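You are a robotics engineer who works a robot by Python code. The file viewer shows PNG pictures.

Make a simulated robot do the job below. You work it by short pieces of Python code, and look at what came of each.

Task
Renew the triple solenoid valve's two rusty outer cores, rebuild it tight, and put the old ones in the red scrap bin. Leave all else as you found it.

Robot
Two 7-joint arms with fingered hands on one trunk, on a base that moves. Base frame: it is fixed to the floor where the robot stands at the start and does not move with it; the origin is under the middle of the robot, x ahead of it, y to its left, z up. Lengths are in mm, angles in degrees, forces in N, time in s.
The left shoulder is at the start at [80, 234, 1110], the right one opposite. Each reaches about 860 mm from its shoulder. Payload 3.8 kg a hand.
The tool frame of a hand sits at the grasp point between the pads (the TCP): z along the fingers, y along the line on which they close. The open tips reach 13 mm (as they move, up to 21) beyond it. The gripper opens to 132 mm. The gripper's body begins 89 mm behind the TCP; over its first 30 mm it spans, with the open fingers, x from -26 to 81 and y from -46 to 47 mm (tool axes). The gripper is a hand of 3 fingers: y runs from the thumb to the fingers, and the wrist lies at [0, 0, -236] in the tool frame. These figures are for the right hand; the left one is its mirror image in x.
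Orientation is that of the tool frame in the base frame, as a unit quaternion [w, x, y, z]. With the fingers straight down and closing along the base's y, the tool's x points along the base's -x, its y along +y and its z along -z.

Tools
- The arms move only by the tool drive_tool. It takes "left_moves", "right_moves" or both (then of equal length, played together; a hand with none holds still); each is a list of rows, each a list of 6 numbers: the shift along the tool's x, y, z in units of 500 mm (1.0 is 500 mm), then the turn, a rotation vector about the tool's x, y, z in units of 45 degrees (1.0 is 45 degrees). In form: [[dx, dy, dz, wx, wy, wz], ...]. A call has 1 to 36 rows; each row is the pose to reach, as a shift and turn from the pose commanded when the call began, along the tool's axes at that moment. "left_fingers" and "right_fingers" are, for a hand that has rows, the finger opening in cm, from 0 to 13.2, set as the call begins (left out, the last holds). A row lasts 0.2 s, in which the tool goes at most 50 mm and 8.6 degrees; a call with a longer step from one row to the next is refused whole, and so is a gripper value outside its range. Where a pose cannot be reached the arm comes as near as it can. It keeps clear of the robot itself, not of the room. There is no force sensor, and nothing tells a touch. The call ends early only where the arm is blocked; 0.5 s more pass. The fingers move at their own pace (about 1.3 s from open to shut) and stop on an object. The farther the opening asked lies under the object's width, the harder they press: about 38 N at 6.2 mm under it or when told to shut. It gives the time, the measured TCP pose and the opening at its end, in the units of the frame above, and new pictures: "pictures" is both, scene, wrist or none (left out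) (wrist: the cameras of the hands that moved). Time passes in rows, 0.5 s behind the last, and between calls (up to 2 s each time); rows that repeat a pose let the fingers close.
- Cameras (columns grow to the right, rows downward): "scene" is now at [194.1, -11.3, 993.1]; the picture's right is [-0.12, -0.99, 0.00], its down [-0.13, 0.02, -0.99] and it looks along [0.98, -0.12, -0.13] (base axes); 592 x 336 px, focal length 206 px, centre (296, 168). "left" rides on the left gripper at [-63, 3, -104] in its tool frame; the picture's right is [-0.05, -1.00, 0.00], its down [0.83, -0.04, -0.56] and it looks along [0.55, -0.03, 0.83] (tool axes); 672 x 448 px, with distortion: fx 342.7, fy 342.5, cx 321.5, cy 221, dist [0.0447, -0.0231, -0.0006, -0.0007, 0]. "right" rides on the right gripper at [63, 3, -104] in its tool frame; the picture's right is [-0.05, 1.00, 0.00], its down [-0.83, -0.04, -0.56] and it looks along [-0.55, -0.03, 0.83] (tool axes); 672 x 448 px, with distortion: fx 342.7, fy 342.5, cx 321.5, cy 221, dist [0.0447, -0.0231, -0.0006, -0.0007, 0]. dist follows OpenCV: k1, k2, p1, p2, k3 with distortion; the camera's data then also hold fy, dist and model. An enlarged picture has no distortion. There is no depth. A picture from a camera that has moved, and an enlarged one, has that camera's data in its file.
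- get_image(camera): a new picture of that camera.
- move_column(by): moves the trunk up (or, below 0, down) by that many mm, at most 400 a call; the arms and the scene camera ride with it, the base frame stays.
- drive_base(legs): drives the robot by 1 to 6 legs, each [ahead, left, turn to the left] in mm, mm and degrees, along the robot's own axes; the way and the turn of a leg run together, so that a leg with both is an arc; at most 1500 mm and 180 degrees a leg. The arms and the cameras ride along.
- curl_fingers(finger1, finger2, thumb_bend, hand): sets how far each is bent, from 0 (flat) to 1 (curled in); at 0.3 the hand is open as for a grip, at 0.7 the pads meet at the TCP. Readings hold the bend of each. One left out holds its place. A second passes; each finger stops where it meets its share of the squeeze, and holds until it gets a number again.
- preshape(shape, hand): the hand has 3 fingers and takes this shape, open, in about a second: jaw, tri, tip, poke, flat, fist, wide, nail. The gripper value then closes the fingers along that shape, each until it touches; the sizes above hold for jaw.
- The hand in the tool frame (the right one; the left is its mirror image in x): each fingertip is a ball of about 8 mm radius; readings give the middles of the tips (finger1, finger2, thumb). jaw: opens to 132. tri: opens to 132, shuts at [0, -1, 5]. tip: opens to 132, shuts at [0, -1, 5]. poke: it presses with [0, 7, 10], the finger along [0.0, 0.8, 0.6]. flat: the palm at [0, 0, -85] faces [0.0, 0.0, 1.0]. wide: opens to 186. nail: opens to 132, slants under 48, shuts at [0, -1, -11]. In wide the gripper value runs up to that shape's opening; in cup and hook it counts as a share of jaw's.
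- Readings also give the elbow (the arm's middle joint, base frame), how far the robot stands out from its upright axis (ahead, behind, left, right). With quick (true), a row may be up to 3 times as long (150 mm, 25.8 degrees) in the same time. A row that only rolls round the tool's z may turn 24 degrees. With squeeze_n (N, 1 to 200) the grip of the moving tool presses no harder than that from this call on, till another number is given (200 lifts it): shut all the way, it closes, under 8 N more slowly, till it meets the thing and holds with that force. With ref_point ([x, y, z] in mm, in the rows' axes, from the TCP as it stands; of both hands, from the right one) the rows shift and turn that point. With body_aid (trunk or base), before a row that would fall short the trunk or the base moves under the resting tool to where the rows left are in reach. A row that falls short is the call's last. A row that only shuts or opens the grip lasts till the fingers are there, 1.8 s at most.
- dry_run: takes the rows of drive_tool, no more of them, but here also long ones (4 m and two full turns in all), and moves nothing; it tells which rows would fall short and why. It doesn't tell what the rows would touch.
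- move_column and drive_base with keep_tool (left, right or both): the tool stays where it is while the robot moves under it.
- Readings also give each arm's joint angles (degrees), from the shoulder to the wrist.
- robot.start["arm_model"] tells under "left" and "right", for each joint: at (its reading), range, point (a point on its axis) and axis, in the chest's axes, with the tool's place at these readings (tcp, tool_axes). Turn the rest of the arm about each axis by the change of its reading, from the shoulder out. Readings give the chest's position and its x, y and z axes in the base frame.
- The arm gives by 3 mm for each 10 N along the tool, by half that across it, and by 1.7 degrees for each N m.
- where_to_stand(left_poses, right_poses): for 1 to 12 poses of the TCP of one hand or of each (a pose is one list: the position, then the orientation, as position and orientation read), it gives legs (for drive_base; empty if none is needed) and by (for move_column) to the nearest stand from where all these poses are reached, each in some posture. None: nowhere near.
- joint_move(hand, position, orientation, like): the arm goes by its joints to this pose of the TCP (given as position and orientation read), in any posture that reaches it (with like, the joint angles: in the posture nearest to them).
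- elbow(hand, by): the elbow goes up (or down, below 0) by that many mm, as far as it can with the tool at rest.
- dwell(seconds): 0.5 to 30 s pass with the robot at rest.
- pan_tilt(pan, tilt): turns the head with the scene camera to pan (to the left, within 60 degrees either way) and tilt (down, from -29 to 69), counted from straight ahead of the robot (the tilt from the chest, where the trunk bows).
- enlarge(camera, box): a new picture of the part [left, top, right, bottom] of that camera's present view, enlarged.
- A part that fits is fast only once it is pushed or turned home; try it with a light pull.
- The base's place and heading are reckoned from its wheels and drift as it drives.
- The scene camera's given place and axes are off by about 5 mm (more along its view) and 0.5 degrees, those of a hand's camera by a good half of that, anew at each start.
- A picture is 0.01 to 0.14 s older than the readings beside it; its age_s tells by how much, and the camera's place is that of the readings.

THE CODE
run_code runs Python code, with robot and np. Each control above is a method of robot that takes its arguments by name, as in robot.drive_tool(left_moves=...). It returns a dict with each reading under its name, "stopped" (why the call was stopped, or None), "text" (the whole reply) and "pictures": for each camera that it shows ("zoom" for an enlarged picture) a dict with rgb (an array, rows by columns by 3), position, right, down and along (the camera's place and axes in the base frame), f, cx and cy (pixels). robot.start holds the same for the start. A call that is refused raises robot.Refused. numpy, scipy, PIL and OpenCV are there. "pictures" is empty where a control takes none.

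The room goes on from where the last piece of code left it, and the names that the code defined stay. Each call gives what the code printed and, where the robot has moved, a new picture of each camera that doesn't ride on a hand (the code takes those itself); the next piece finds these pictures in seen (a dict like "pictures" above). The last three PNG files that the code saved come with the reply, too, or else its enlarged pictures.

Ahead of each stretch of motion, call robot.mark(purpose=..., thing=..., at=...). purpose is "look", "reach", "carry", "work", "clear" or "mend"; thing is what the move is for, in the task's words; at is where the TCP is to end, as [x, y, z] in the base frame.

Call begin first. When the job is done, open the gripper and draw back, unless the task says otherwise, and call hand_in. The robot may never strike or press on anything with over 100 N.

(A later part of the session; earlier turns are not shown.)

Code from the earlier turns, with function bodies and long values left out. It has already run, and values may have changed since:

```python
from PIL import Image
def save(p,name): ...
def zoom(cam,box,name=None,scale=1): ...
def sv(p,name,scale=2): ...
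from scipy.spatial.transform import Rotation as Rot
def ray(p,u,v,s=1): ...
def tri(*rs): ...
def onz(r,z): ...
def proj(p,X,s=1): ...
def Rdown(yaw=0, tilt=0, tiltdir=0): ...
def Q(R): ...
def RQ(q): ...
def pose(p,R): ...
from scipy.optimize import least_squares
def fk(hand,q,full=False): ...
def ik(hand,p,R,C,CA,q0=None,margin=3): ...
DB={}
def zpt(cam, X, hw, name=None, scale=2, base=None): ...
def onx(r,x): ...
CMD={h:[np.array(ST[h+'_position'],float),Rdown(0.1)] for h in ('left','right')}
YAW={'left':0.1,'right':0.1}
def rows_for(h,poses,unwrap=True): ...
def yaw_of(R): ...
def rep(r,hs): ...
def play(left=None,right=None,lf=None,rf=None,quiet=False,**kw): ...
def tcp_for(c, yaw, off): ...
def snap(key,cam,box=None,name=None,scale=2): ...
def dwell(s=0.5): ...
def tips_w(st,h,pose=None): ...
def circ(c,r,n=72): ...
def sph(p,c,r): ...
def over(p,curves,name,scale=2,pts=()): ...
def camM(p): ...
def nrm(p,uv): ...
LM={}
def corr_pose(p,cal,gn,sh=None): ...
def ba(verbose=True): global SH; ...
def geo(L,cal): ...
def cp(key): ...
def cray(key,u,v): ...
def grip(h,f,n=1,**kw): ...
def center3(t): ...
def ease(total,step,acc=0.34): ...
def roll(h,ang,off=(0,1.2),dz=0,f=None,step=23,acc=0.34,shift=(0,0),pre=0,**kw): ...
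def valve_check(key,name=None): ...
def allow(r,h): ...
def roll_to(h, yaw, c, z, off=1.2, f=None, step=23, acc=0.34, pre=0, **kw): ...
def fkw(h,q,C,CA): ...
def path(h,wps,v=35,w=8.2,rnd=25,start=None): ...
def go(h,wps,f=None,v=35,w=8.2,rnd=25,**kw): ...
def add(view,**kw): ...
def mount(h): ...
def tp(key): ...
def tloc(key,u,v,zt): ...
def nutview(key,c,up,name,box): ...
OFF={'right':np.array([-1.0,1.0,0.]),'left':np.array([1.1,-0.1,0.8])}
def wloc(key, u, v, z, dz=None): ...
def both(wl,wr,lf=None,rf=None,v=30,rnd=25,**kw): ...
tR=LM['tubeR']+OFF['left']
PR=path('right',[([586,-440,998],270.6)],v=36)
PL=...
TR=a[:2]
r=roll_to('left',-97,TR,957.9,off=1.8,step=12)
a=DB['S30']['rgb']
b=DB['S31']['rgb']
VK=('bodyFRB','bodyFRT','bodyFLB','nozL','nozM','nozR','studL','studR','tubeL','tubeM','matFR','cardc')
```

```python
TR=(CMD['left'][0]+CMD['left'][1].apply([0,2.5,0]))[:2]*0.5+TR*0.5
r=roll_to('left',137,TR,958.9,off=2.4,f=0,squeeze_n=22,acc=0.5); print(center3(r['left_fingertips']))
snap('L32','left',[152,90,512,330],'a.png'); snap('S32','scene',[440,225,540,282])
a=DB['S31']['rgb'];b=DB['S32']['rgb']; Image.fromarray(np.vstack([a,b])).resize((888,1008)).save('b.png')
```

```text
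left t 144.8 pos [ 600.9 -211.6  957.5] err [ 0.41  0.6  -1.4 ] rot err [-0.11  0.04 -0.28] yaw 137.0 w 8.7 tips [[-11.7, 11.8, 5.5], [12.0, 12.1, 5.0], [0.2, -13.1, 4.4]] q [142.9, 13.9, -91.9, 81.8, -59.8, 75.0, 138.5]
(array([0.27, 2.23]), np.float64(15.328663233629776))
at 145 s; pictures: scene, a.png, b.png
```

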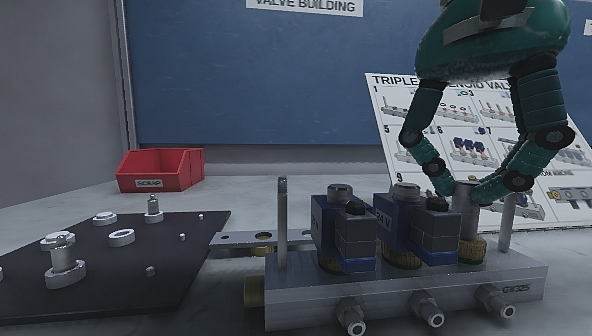

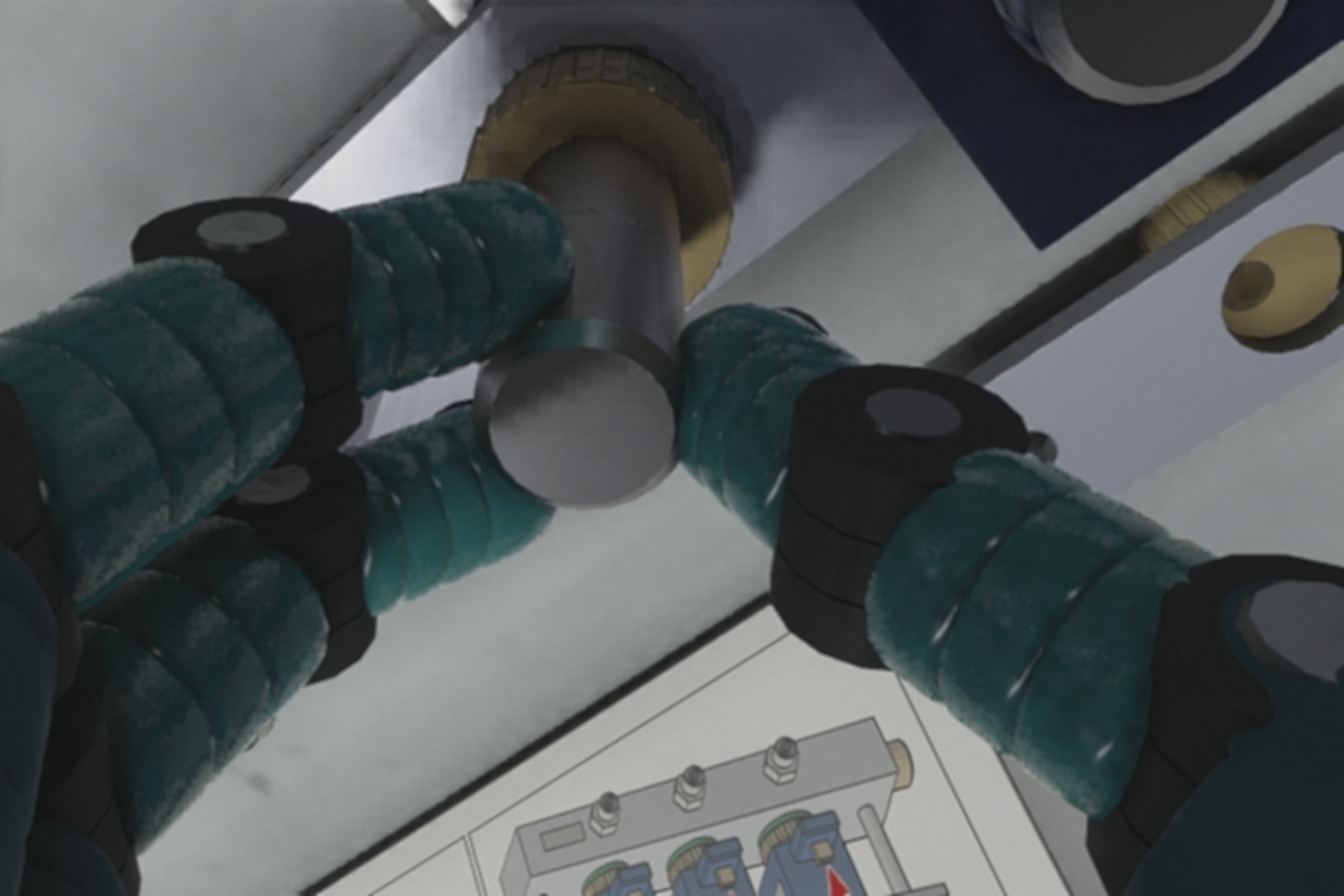

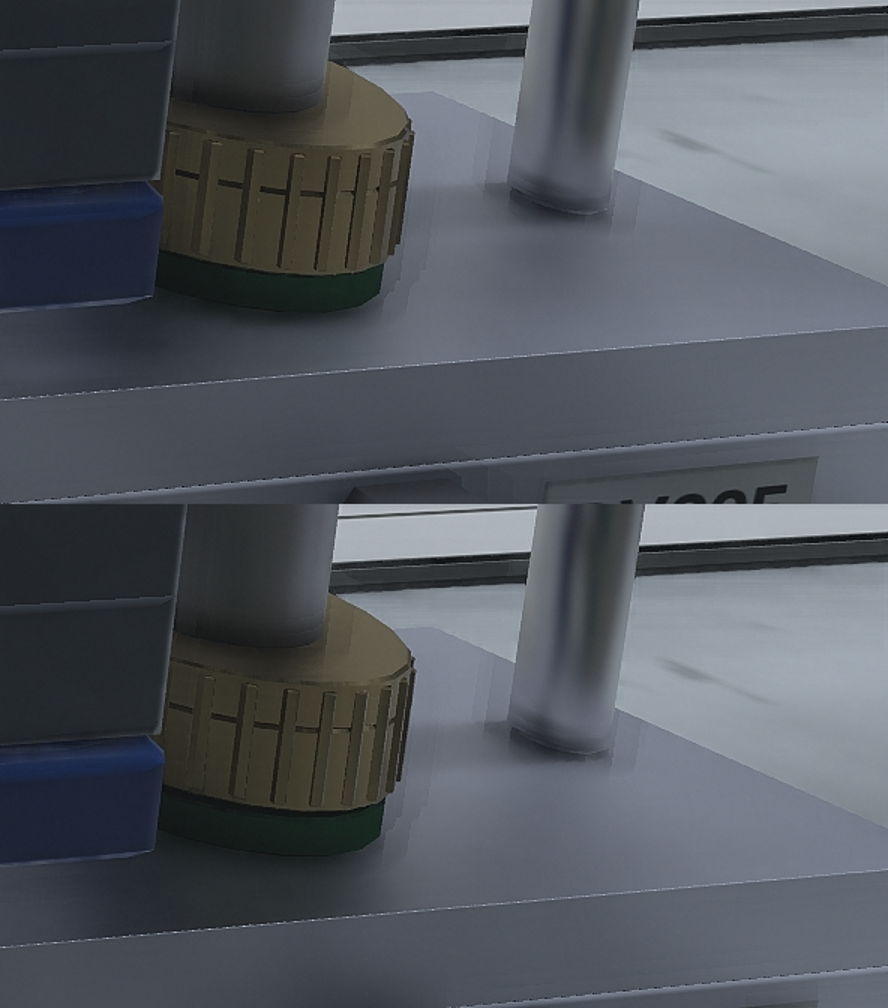

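```python
def roll_back(h,yaw,c,z,off=2.4,f=23,arch=11,step=23,**kw):
    p0,R0=CMD[h]; o=np.array([0,off,0.]); c0=p0+R0.apply(o); c1=np.array([c[0],c[1],z]); ang=yaw-YAW[h]; P=[(p0,R0)]
    for s in ease(ang,step,0.5):
        R=Rot.from_euler('z',ang*s,degrees=True)*R0; cc=c0+(c1-c0)*s+[0,0,arch*np.sin(np.pi*s)]; P.append((cc-R.apply(o),R))
    return play(**{h:P,h[0]+'f':f},**kw)
def ringview(key,prev,name,box=[440,225,540,282]):
    snap(key,'scene',box); Image.fromarray(np.vstack([DB[prev]['rgb'],DB[key]['rgb']])).resize((888,1008)).save(name)
try:
    r=roll_back('left',-137,TR,958.3)
except robot.Refused as e: print(e)
```

```text
row 3 steps farther than a row can; nothing moved
at 145 s; pictures: scene
```

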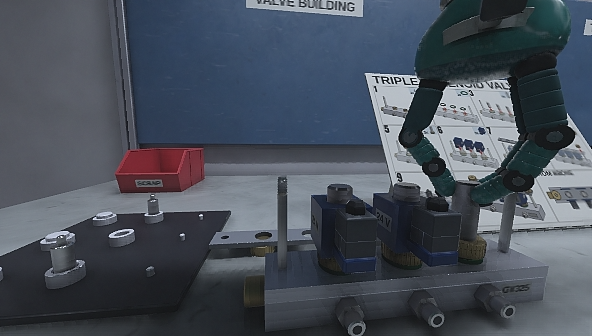

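```python
def roll_back(h,yaw,c,z,off=2.4,f=23,arch=10.5,step=20,**kw):
    p0,R0=CMD[h]; o=np.array([0,off,0.]); c0=p0+R0.apply(o); c1=np.array([c[0],c[1],z]); ang=yaw-YAW[h]; P=[(p0,R0)]
    S=ease(ang,step,0.5); n=len(S)
    for i,s in enumerate(S):
        R=Rot.from_euler('z',ang*s,degrees=True)*R0; cc=c0+(c1-c0)*s+[0,0,min(arch,1.5*(i+1),1.5*(n-1-i))]; P.append((cc-R.apply(o),R))
    return play(**{h:P,h[0]+'f':f},**kw)
r=roll_back('left',-137,TR,958.3)
r=grip('left',0,squeeze_n=22); print(center3(r['left_fingertips']))
r=roll_to('left',137,TR,958.3+0.76+2.2,off=2.4,acc=0.5); print(center3(r['left_fingertips']))
ringview('S33','S32','b.png')
```

```text
left t 149.2 pos [ 596.1 -211.1  956.8] err [-1.12  1.1  -1.5 ] rot err [-0.06 -0.15 -0.44] yaw -137.0 w 22.0 tips [[-12.2, 19.5, 5.1], [10.9, 20.4, 5.6], [-0.4, -21.2, 3.7]] q [124.8, 10.6, -69.2, 82.3, -82.5, 94.9, -128.1]
left t 151.0 pos [ 596.1 -211.3  956.7] err [-1.12  0.9  -1.6 ] rot err [-0.04  0.11 -0.08] yaw -137.0 w 9.5 tips [[-11.8, 12.1, 5.2], [11.8, 14.0, 4.6], [0.2, -13.4, 3.7]] q [124.8, 10.6, -69.2, 82.3, -82.5, 94.8, -127.8]
(array([0.85, 2.48]), np.float64(15.893212853855088))
left t 154.0 pos [ 601.  -210.7  957.8] err [ 0.51  1.5  -3.46] rot err [ 0.15  0.06 -0.07] yaw 137.0 w 9.1 tips [[-11.8, 12.1, 5.2], [12.1, 12.8, 6.4], [0.2, -13.4, 3.7]] q [143.5, 14.2, -91.4, 82.0, -59.8, 75.6, 138.8]
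(array([0.45, 2.29]), np.float64(15.69198708188133))
at 154 s; pictures: scene, b.png
```

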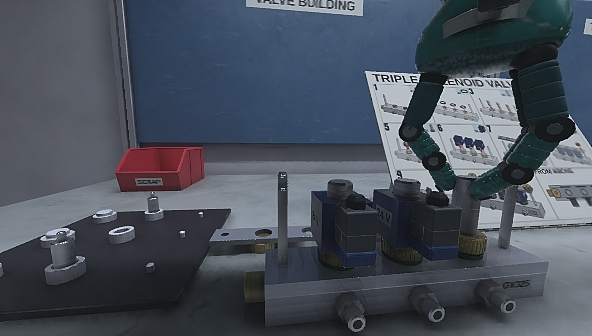

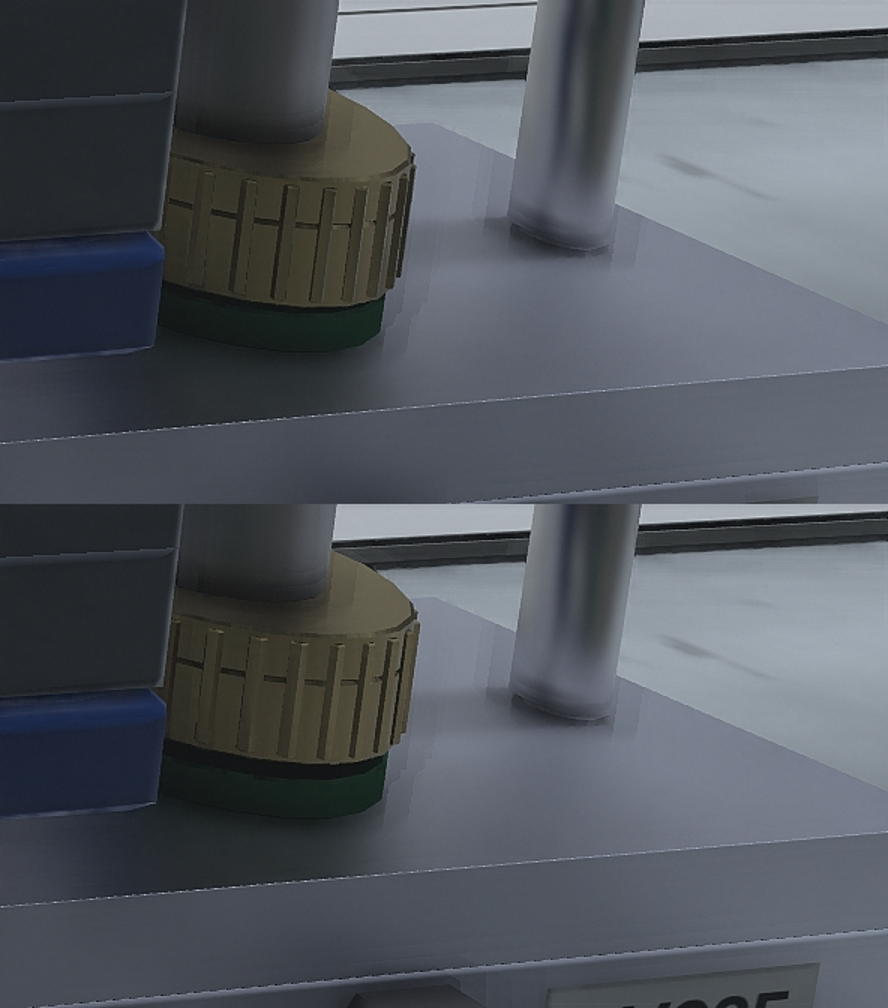

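```python
def tube_stroke(z,end=137,pull=2.2):
    r=roll_back('left',-137,TR,z,quiet=True)
    r=grip('left',0,squeeze_n=22,quiet=True); print(center3(r['left_fingertips']))
    r=roll_to('left',end,TR,z+(end+137)/360+pull,off=2.4,acc=0.5); print(center3(r['left_fingertips']))
tube_stroke(959.0)
ringview('S34','S33','b.png')
```

```text
(array([0.51, 2.93]), np.float64(15.931366279262452))
left t 163.0 pos [ 600.  -210.5  961. ] err [-0.49  1.7  -0.96] rot err [ 0.11 -0.04  0.29] yaw 137.0 w 9.7 tips [[-12.0, 12.8, 4.7], [12.2, 12.7, 4.7], [-0.5, -13.2, 4.0]] q [141.3, 14.1, -89.1, 81.9, -62.2, 77.4, 140.4]
(array([0.06, 2.59]), np.float64(15.79994138665559))
at 163 s; pictures: scene, b.png
```

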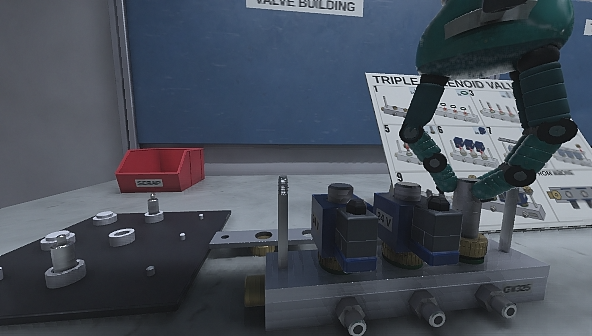

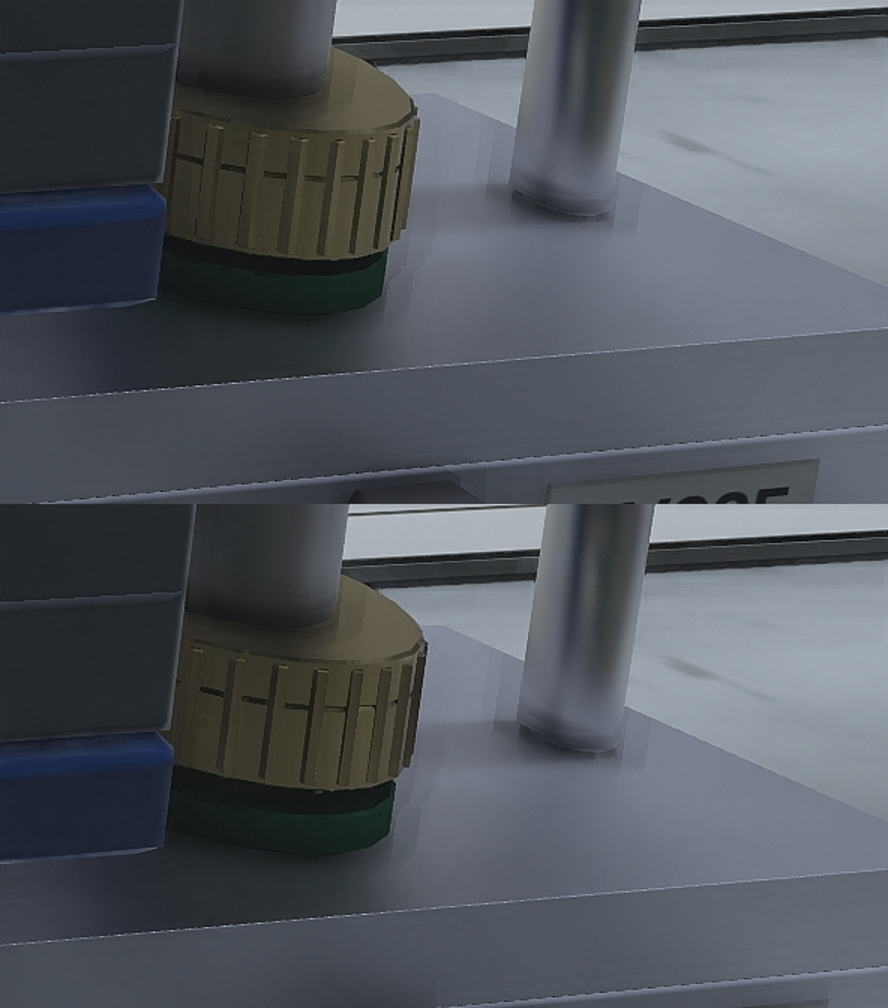

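```python
tube_stroke(959.6)
ringview('S35','S34','b.png')
```

```text
(array([-0.95,  3.49]), np.float64(16.30653457145576))
left t 171.6 pos [ 601.2 -211.2  961.8] err [ 0.71  1.   -0.76] rot err [-0.28  0.23  0.18] yaw 137.0 w 11.5 tips [[-11.8, 13.5, 5.6], [11.9, 13.1, 5.1], [-0.3, -12.8, 2.9]] q [139.9, 14.3, -87.7, 82.0, -63.7, 78.3, 140.6]
(array([-0.12,  2.94]), np.float64(15.741824876994471))
at 172 s; pictures: scene, b.png
```

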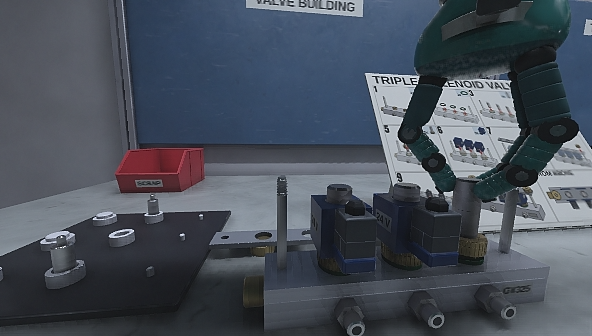

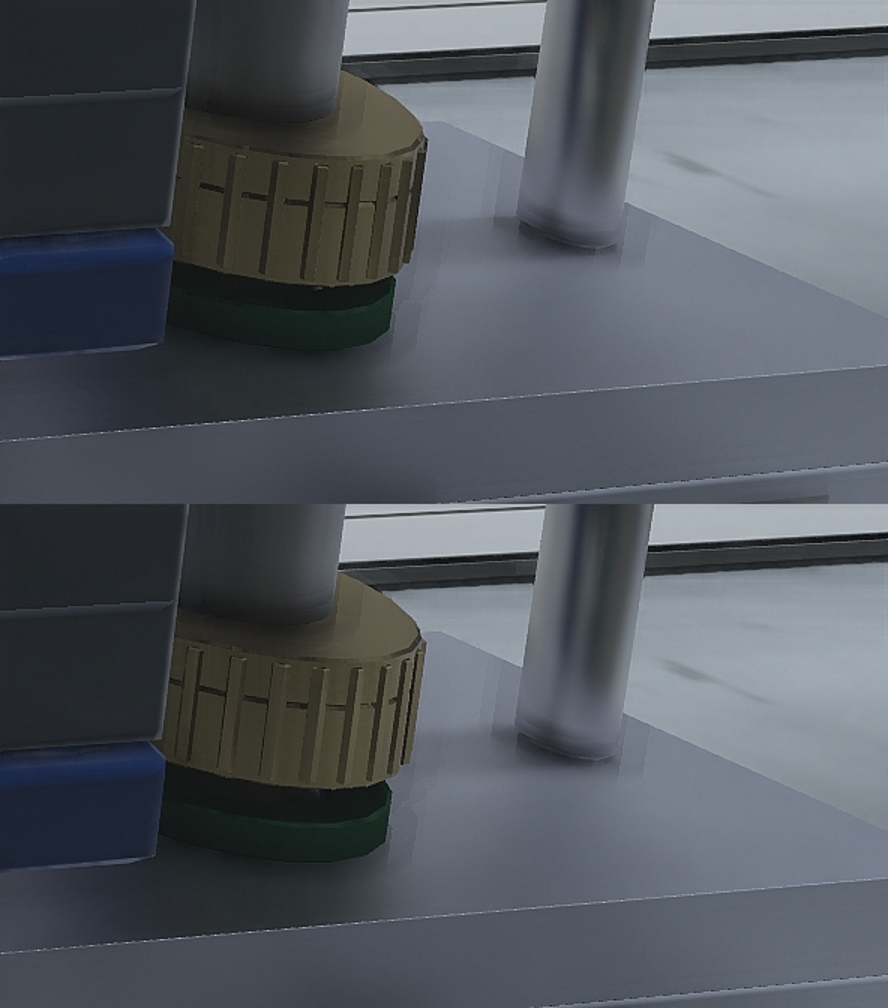

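```python
snap('L35','left',[152,90,512,330],'a.png')
tube_stroke(960.2,pull=2.6)
ringview('S36','S35','b.png'); snap('L36','left',[152,90,512,330],'c.png')
```

```text
(array([0.14, 2.96]), np.float64(15.56689299494821))
left t 180.3 pos [ 600.9 -210.6  961.7] err [ 0.41  1.6  -1.86] rot err [-0.   -0.   -0.07] yaw 137.0 w 9.5 tips [[-12.6, 11.9, 4.5], [11.6, 13.5, 5.0], [0.6, -12.6, 3.8]] q [140.4, 14.4, -86.9, 82.0, -64.0, 79.4, 140.8]
(array([0.14, 2.96]), np.float64(15.56689299494821))
at 180 s; pictures: scene, a.png, b.png, c.png
```

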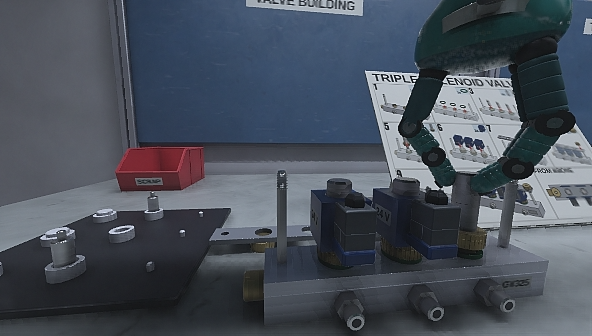

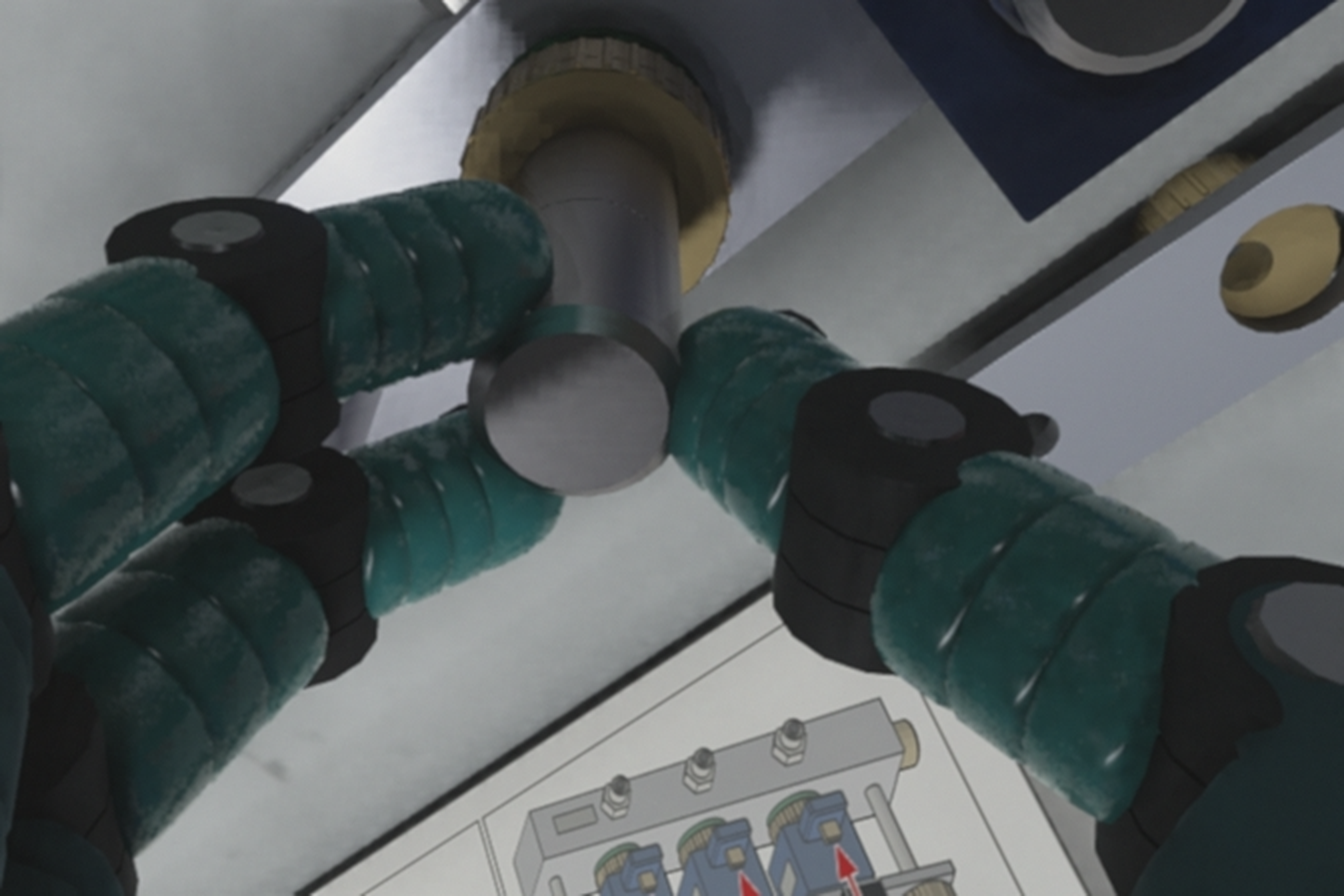

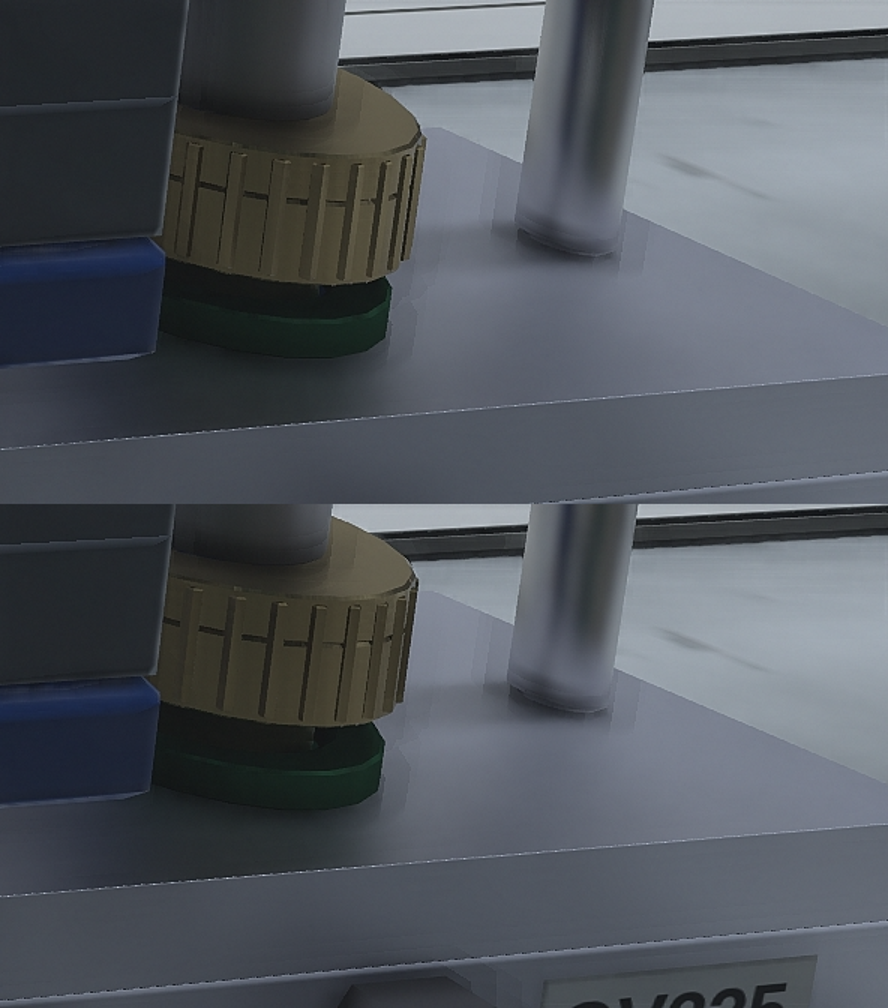

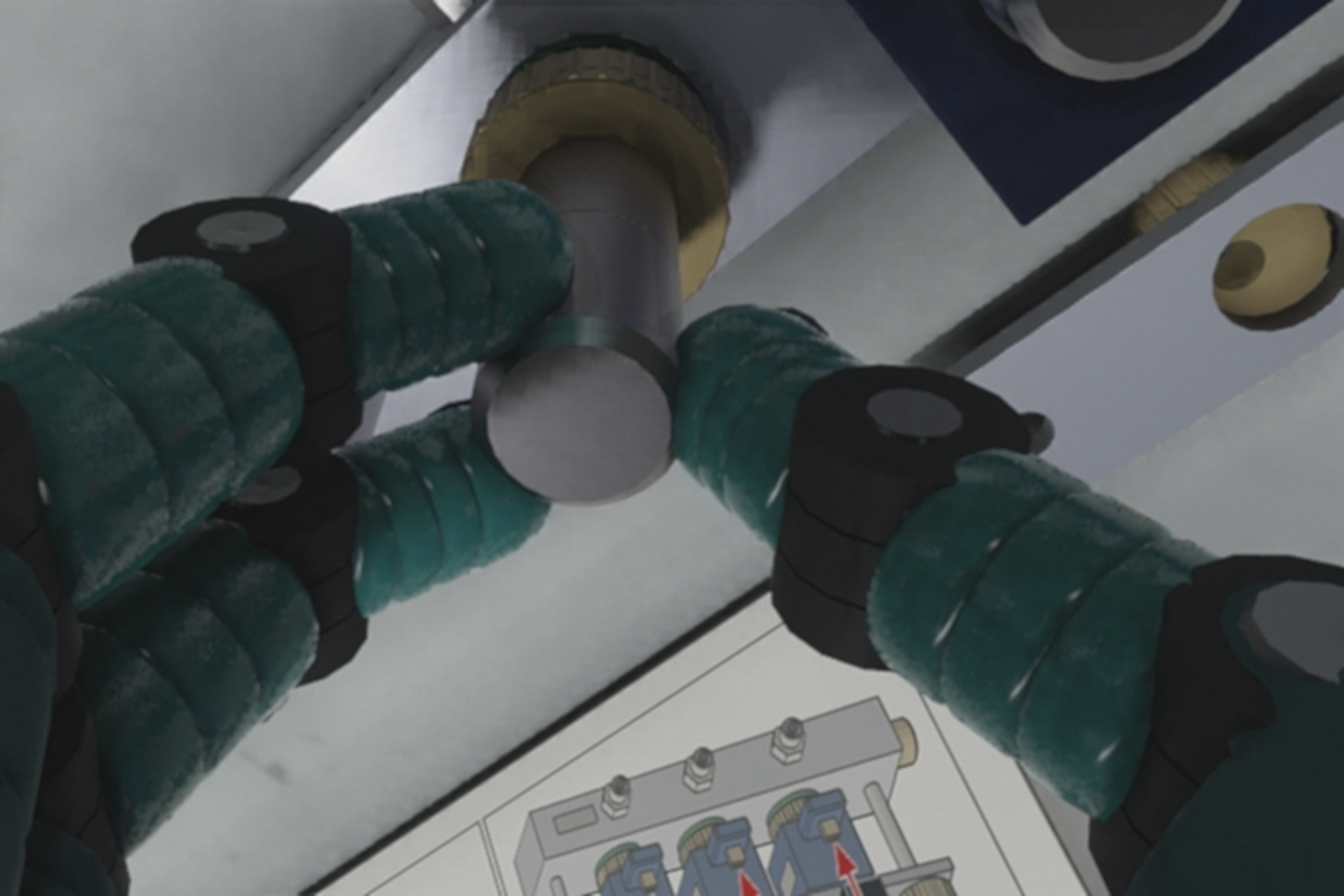

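```python
tube_stroke(960.9,pull=2.6)
ringview('S37','S36','b.png')
```

```text
(array([0.74, 2.36]), np.float64(15.976702504571895))
left t 188.7 pos [ 600.6 -209.4  965.2] err [0.11 2.8  0.94] rot err [ 0.06 -0.15  0.04] yaw 137.0 w 10.6 tips [[-12.0, 12.0, 5.1], [11.9, 13.8, 5.5], [-0.2, -12.1, 2.6]] q [139.7, 14.4, -85.5, 81.8, -65.1, 80.8, 141.2]
(array([0.68, 3.27]), np.float64(15.392364064908227))
at 189 s; pictures: scene, b.png
```

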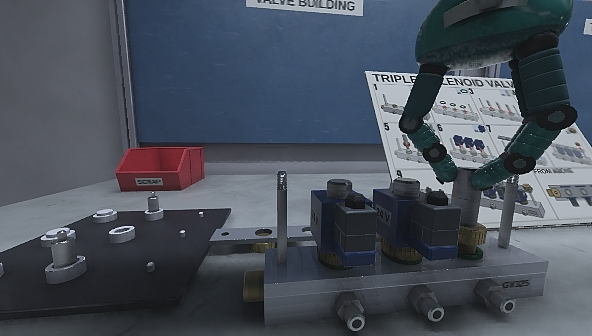

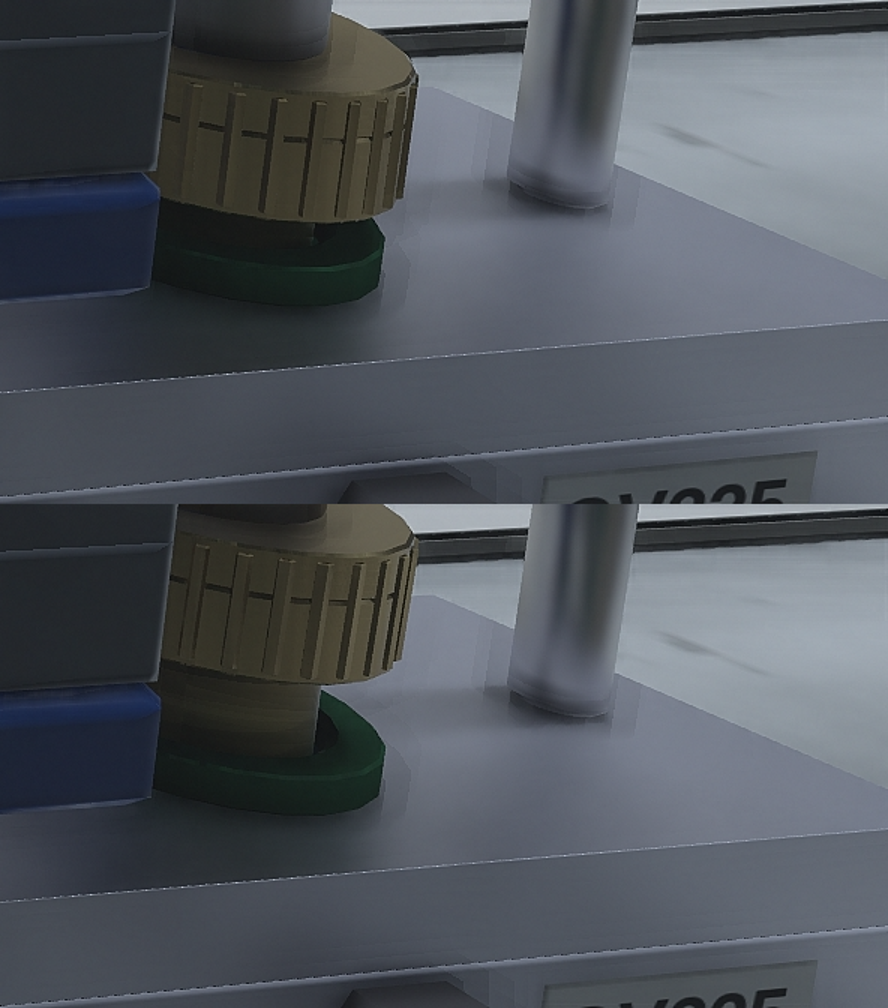

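```python
robot.mark(purpose='carry',thing='right tube',at=[636,210,945])
p0=CMD['left'][0].copy()
r=go('left',[(p0+[0,0,20],137),(p0+[0,0,45],137)],v=[7,10])
snap('S38','scene',[420,165,560,275],'a.png'); snap('L38','left',[212,40,452,200],'b.png')
```

```text
left t 190.8 pos [ 600.8 -208.9 1008.6] err [ 0.31  3.3  -0.66] rot err [ 0.06 -0.15 -0.18] yaw 137.0 w 10.6 tips [[-12.0, 12.0, 5.1], [11.9, 13.8, 5.5], [-0.2, -12.1, 2.6]] q [142.9, 15.5, -82.6, 79.2, -62.1, 85.2, 139.3]
at 191 s; pictures: scene, a.png, b.png
```

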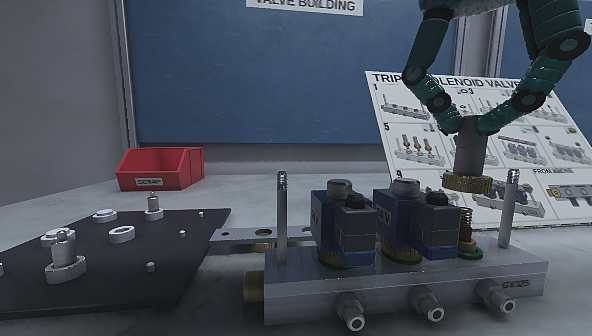

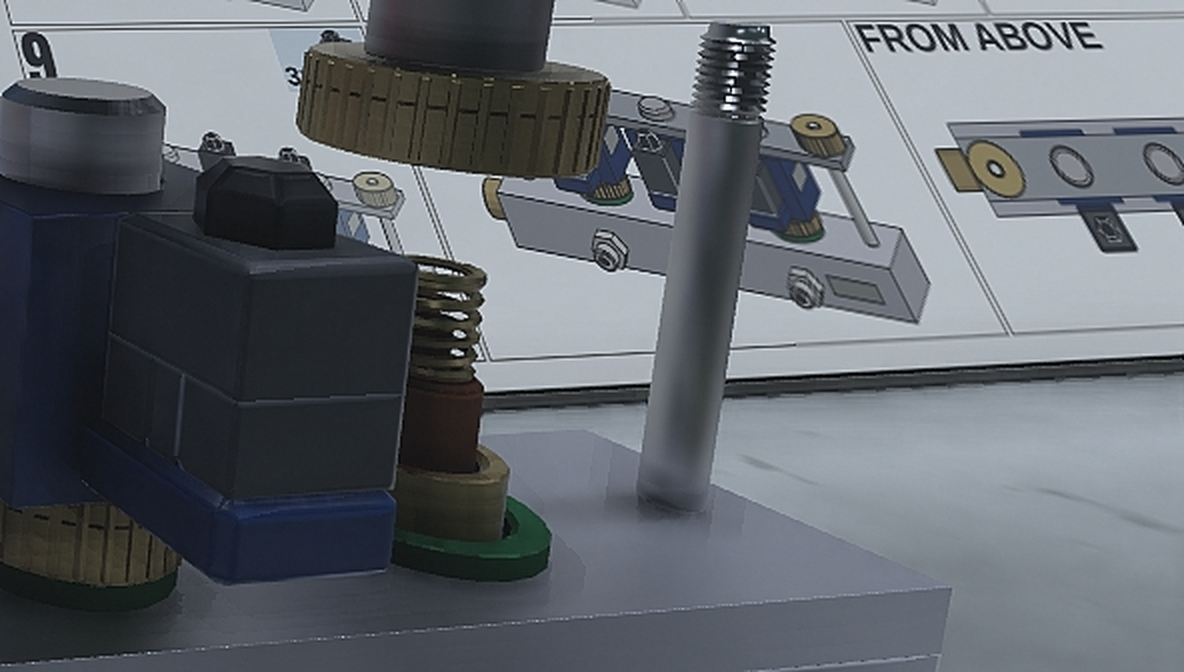

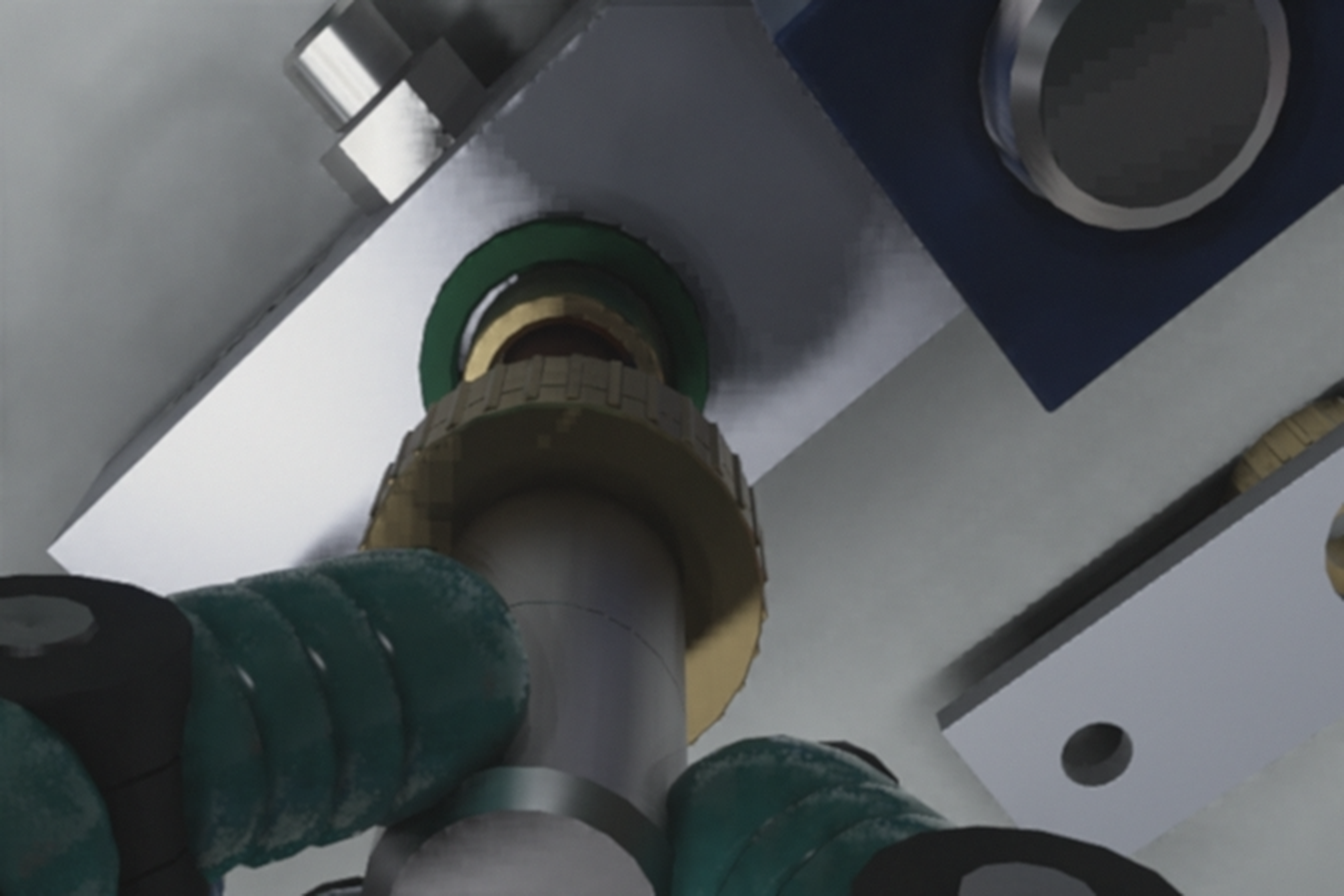

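```python
from scipy.ndimage import map_coordinates, gaussian_filter
def fitcirc(p,c,r,arcs=((0,360),),free='xy',win=(10,6,3),name=None,sig=0.8):
    # fit a level circle (centre c, radius r) to picture edges; arcs in degrees about the circle in p's frame
    I=gaussian_filter(p['rgb'].astype(float),(sig,sig,0)); ang=np.radians(np.concatenate([np.arange(a,b,3.) for a,b in arcs]))
    x=np.array([c[0],c[1],c[2],r],float); idx=['xyzr'.index(k) for k in free]
    def pts(x,dr=0): return np.array([proj(p,[x[0]+(x[3]+dr)*np.cos(a),x[1]+(x[3]+dr)*np.sin(a),x[2]]) for a in ang])
    for w in win:
        U=pts(x); Tn=np.array([proj(p,[x[0]+x[3]*np.cos(a+.01),x[1]+x[3]*np.sin(a+.01),x[2]]) for a in ang])-U; N=np.c_[-Tn[:,1],Tn[:,0]]; N/=np.linalg.norm(N,axis=1)[:,None]
        s=np.arange(-w,w+.01,.25); G=0
        for ch in range(3):
            V=map_coordinates(I[:,:,ch],[U[:,1,None]+N[:,1,None]*s-.5,U[:,0,None]+N[:,0,None]*s-.5],order=1,mode='nearest'); G=G+np.gradient(V,axis=1)**2
        G=np.sqrt(G)*np.exp(-(s/w)**2*.7); k=G.argmax(1); E=U+N*s[k][:,None]
        def f(d):
            y=x.copy(); y[idx]=d; return ((pts(y)-E)*N).sum(1)
        sol=least_squares(f,x[idx],loss='cauchy',f_scale=0.7); x[idx]=sol.x
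    if name: over(p,[circ(x[:3],x[3])],name,pts=[x[:3]])
    return x,round(float(np.median(np.abs(sol.fun))),2)
def cyl(c,r,z0,z1): return [circ([c[0],c[1],z0],r),circ([c[0],c[1],z1],r)]
def fitpts(p,uv,z,r=None):
    P=np.array([onz(ray(p,u,v,2),z)[:2] for u,v in uv])
    if r is None:
        s=least_squares(lambda x:np.linalg.norm(P-x[:2],axis=1)-x[2],np.r_[P.mean(0),10]); return s.x
    return least_squares(lambda x:np.linalg.norm(P-x,axis=1)-r,P.mean(0)).x
def atdist(key,u,v,c):
    # point on the ray at the same ground distance as c
    o,d=cray(key,u,v); D=np.hypot(c[0]-o[0],c[1]-o[1]); return o+d*D/np.hypot(d[0],d[1])
c=[598.3,-213.8]
for n,uv in dict(studtop=(738,25),springtop=(445,268),springR=(487,278),springbot=(440,378),coreR=(482,420),coretop=(440,384),bossR=(509,475),bosstop=(435,462),oringR=(551,535),ringL=(297,110),ringR=(612,120),tubeL=(366,50),tubeR=(547,65)).items(): print(n,atdist('S38',*uv,c if n!='studtop' else [598.8,-260]))
print('ring front bottom',atdist('S38',440,172,[586.7,-202]),'ring front top',atdist('S38',448,76,[586.7,-202]))
print('L36 top',tloc('L36',579,424,-1.5),'ring',fitpts(tp('L36'),[(468,160),(500,118),(597,78),(690,118),(731,205),(715,268)],49.6))
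print('L38 ring',fitpts(tp('L38'),[(365,545),(420,465),(565,402),(700,462),(765,600),(740,690)],49.6))
```

```text
studtop [ 598.93 -259.91  966.64]
springtop [ 597.42 -214.61  931.61]
springR [ 593.93 -217.74  931.2 ]
springbot [ 596.75 -215.22  915.12]
coreR [ 592.92 -218.63  910.27]
coretop [ 596.69 -215.27  914.22]
bossR [ 590.18 -220.97  903.15]
bosstop [ 596.33 -215.6   902.3 ]
oringR [ 586.23 -224.24  896.05]
ringL [ 611.11 -200.97  952.41]
ringR [ 585.82 -224.56  955.82]
tubeL [ 605.9  -206.43  962.42]
tubeR [ 591.32 -220.01  962.46]
ring front bottom [ 587.47 -201.29  948.76] ring front top [ 587.71 -201.06  961.82]
L36 top [ 1.26  2.2  -1.5 ] ring [ 1.38  1.94 16.79]
L38 ring [ 2.07  1.51 16.79]
at 191 s; pictures: none, as the robot has not moved
```

```python
robot.mark(purpose='carry',thing='right tube',at=[750,-90,921])
p0=CMD['left'][0].copy()
r=go('left',[([p0[0],p0[1],1040],137),([750,-90,1040],115),([750,-90,935],110),([750,-90,920.8],110)],v=[20,32,30,7],rnd=18)
snap('L39','left',[152,30,512,270],'a.png')
robot.mark(purpose='clear',thing='right tube',at=[750,-90,950])
r=grip('left',34)
snap('L40','left',[152,30,512,270],'b.png')
```

```text
left t 194.1 pos [749.8 -89.  920. ] err [-0.2  1.  -0.8] rot err [-0.03  0.16  0.11] yaw 110.0 w 10.6 tips [[-11.7, 10.7, 4.3], [11.9, 13.8, 5.5], [-0.4, -11.7, 4.0]] q [125.0, 29.4, -85.9, 76.5, -75.2, 84.1, 92.8]
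left t 195.3 pos [748.3 -88.5 920.8] err [-1.7  1.5  0. ] rot err [-0.09  0.07  0.11] yaw 110.0 w 34.1 tips [[-12.8, 25.6, 5.3], [11.9, 25.0, 5.3], [0.5, -25.8, 4.4]] q [125.0, 29.5, -85.8, 76.8, -75.2, 84.1, 92.9]
at 195 s; pictures: scene, a.png, b.png
```

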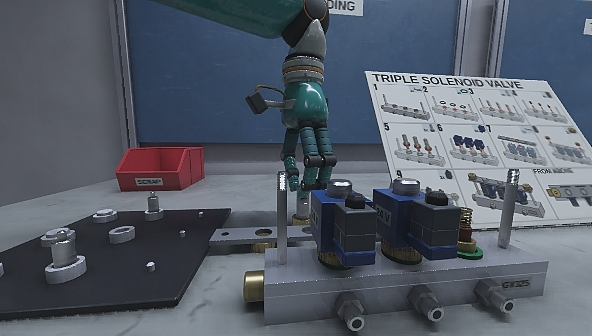

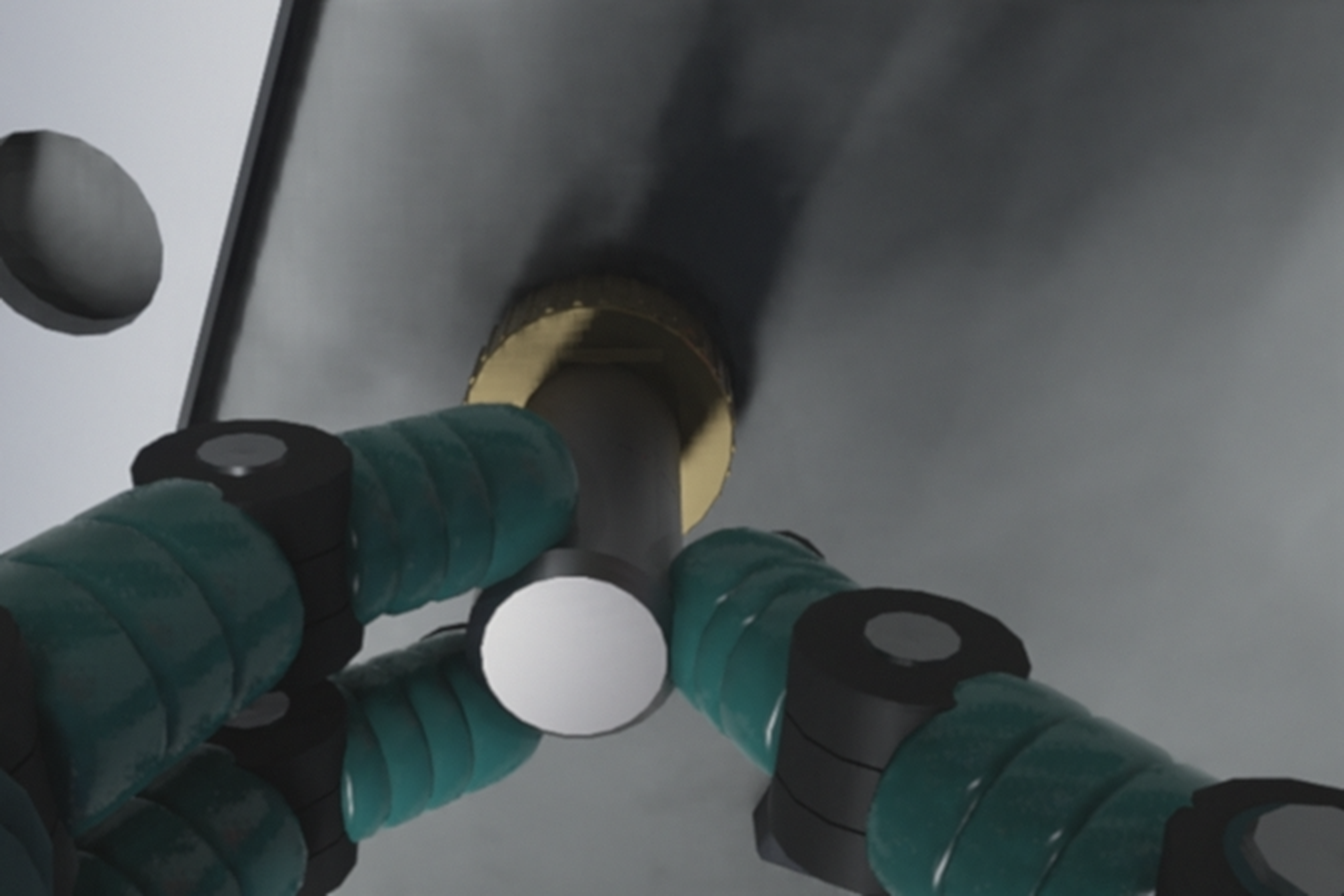

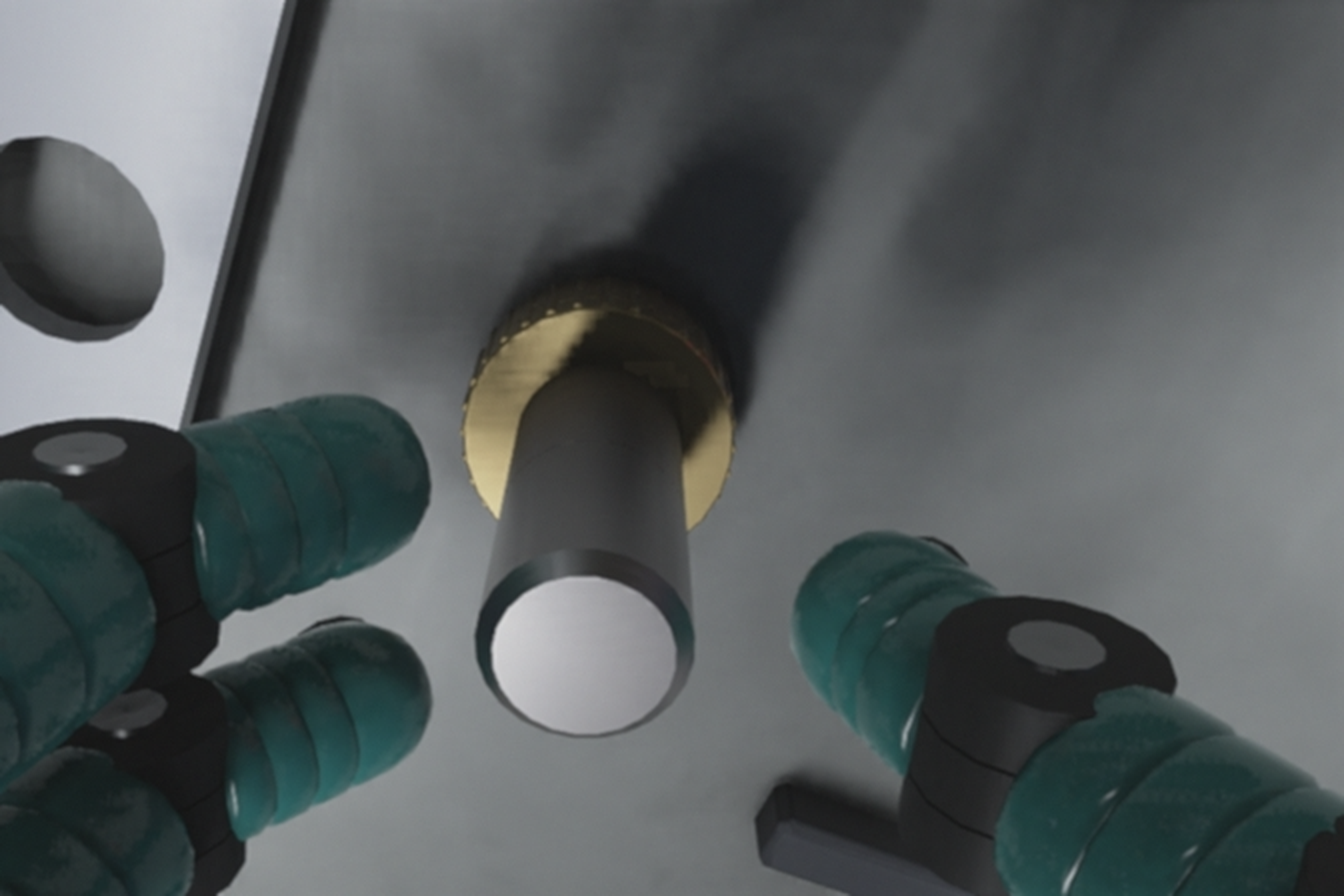

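```python
TUBE_REST=(CMD['left'][0].copy(),110,wloc('L40',584,654,0,dz=-3.3))
print(TUBE_REST)
robot.mark(purpose='reach',thing='right spring',at=[599,-214,932])
t=tcp_for([599.6,-214.2,0],90,3.2)
r=go('left',[([750,-90,1000],106),([t[0],t[1],1000],90),([t[0],t[1],953],90)],v=[25,32,20],rnd=22,f=None)
snap('L41','left',[212,90,452,250],'a.png'); snap('S41','scene',[420,165,560,275],'b.png')
```

```text
(array([750. , -90. , 920.8]), 110, array([748.75, -91.42, 924.1 ]))
left t 198.1 pos [ 603.6 -215.9  950.9] err [ 0.8 -1.7 -2.1] rot err [-0.32  0.    0.16] yaw 90.0 w 34.4 tips [[-12.8, 25.6, 5.3], [11.9, 25.0, 5.3], [0.5, -25.8, 4.4]] q [133.9, 12.8, -81.1, 81.0, -71.6, 83.9, 95.8]
at 198 s; pictures: scene, a.png, b.png
```

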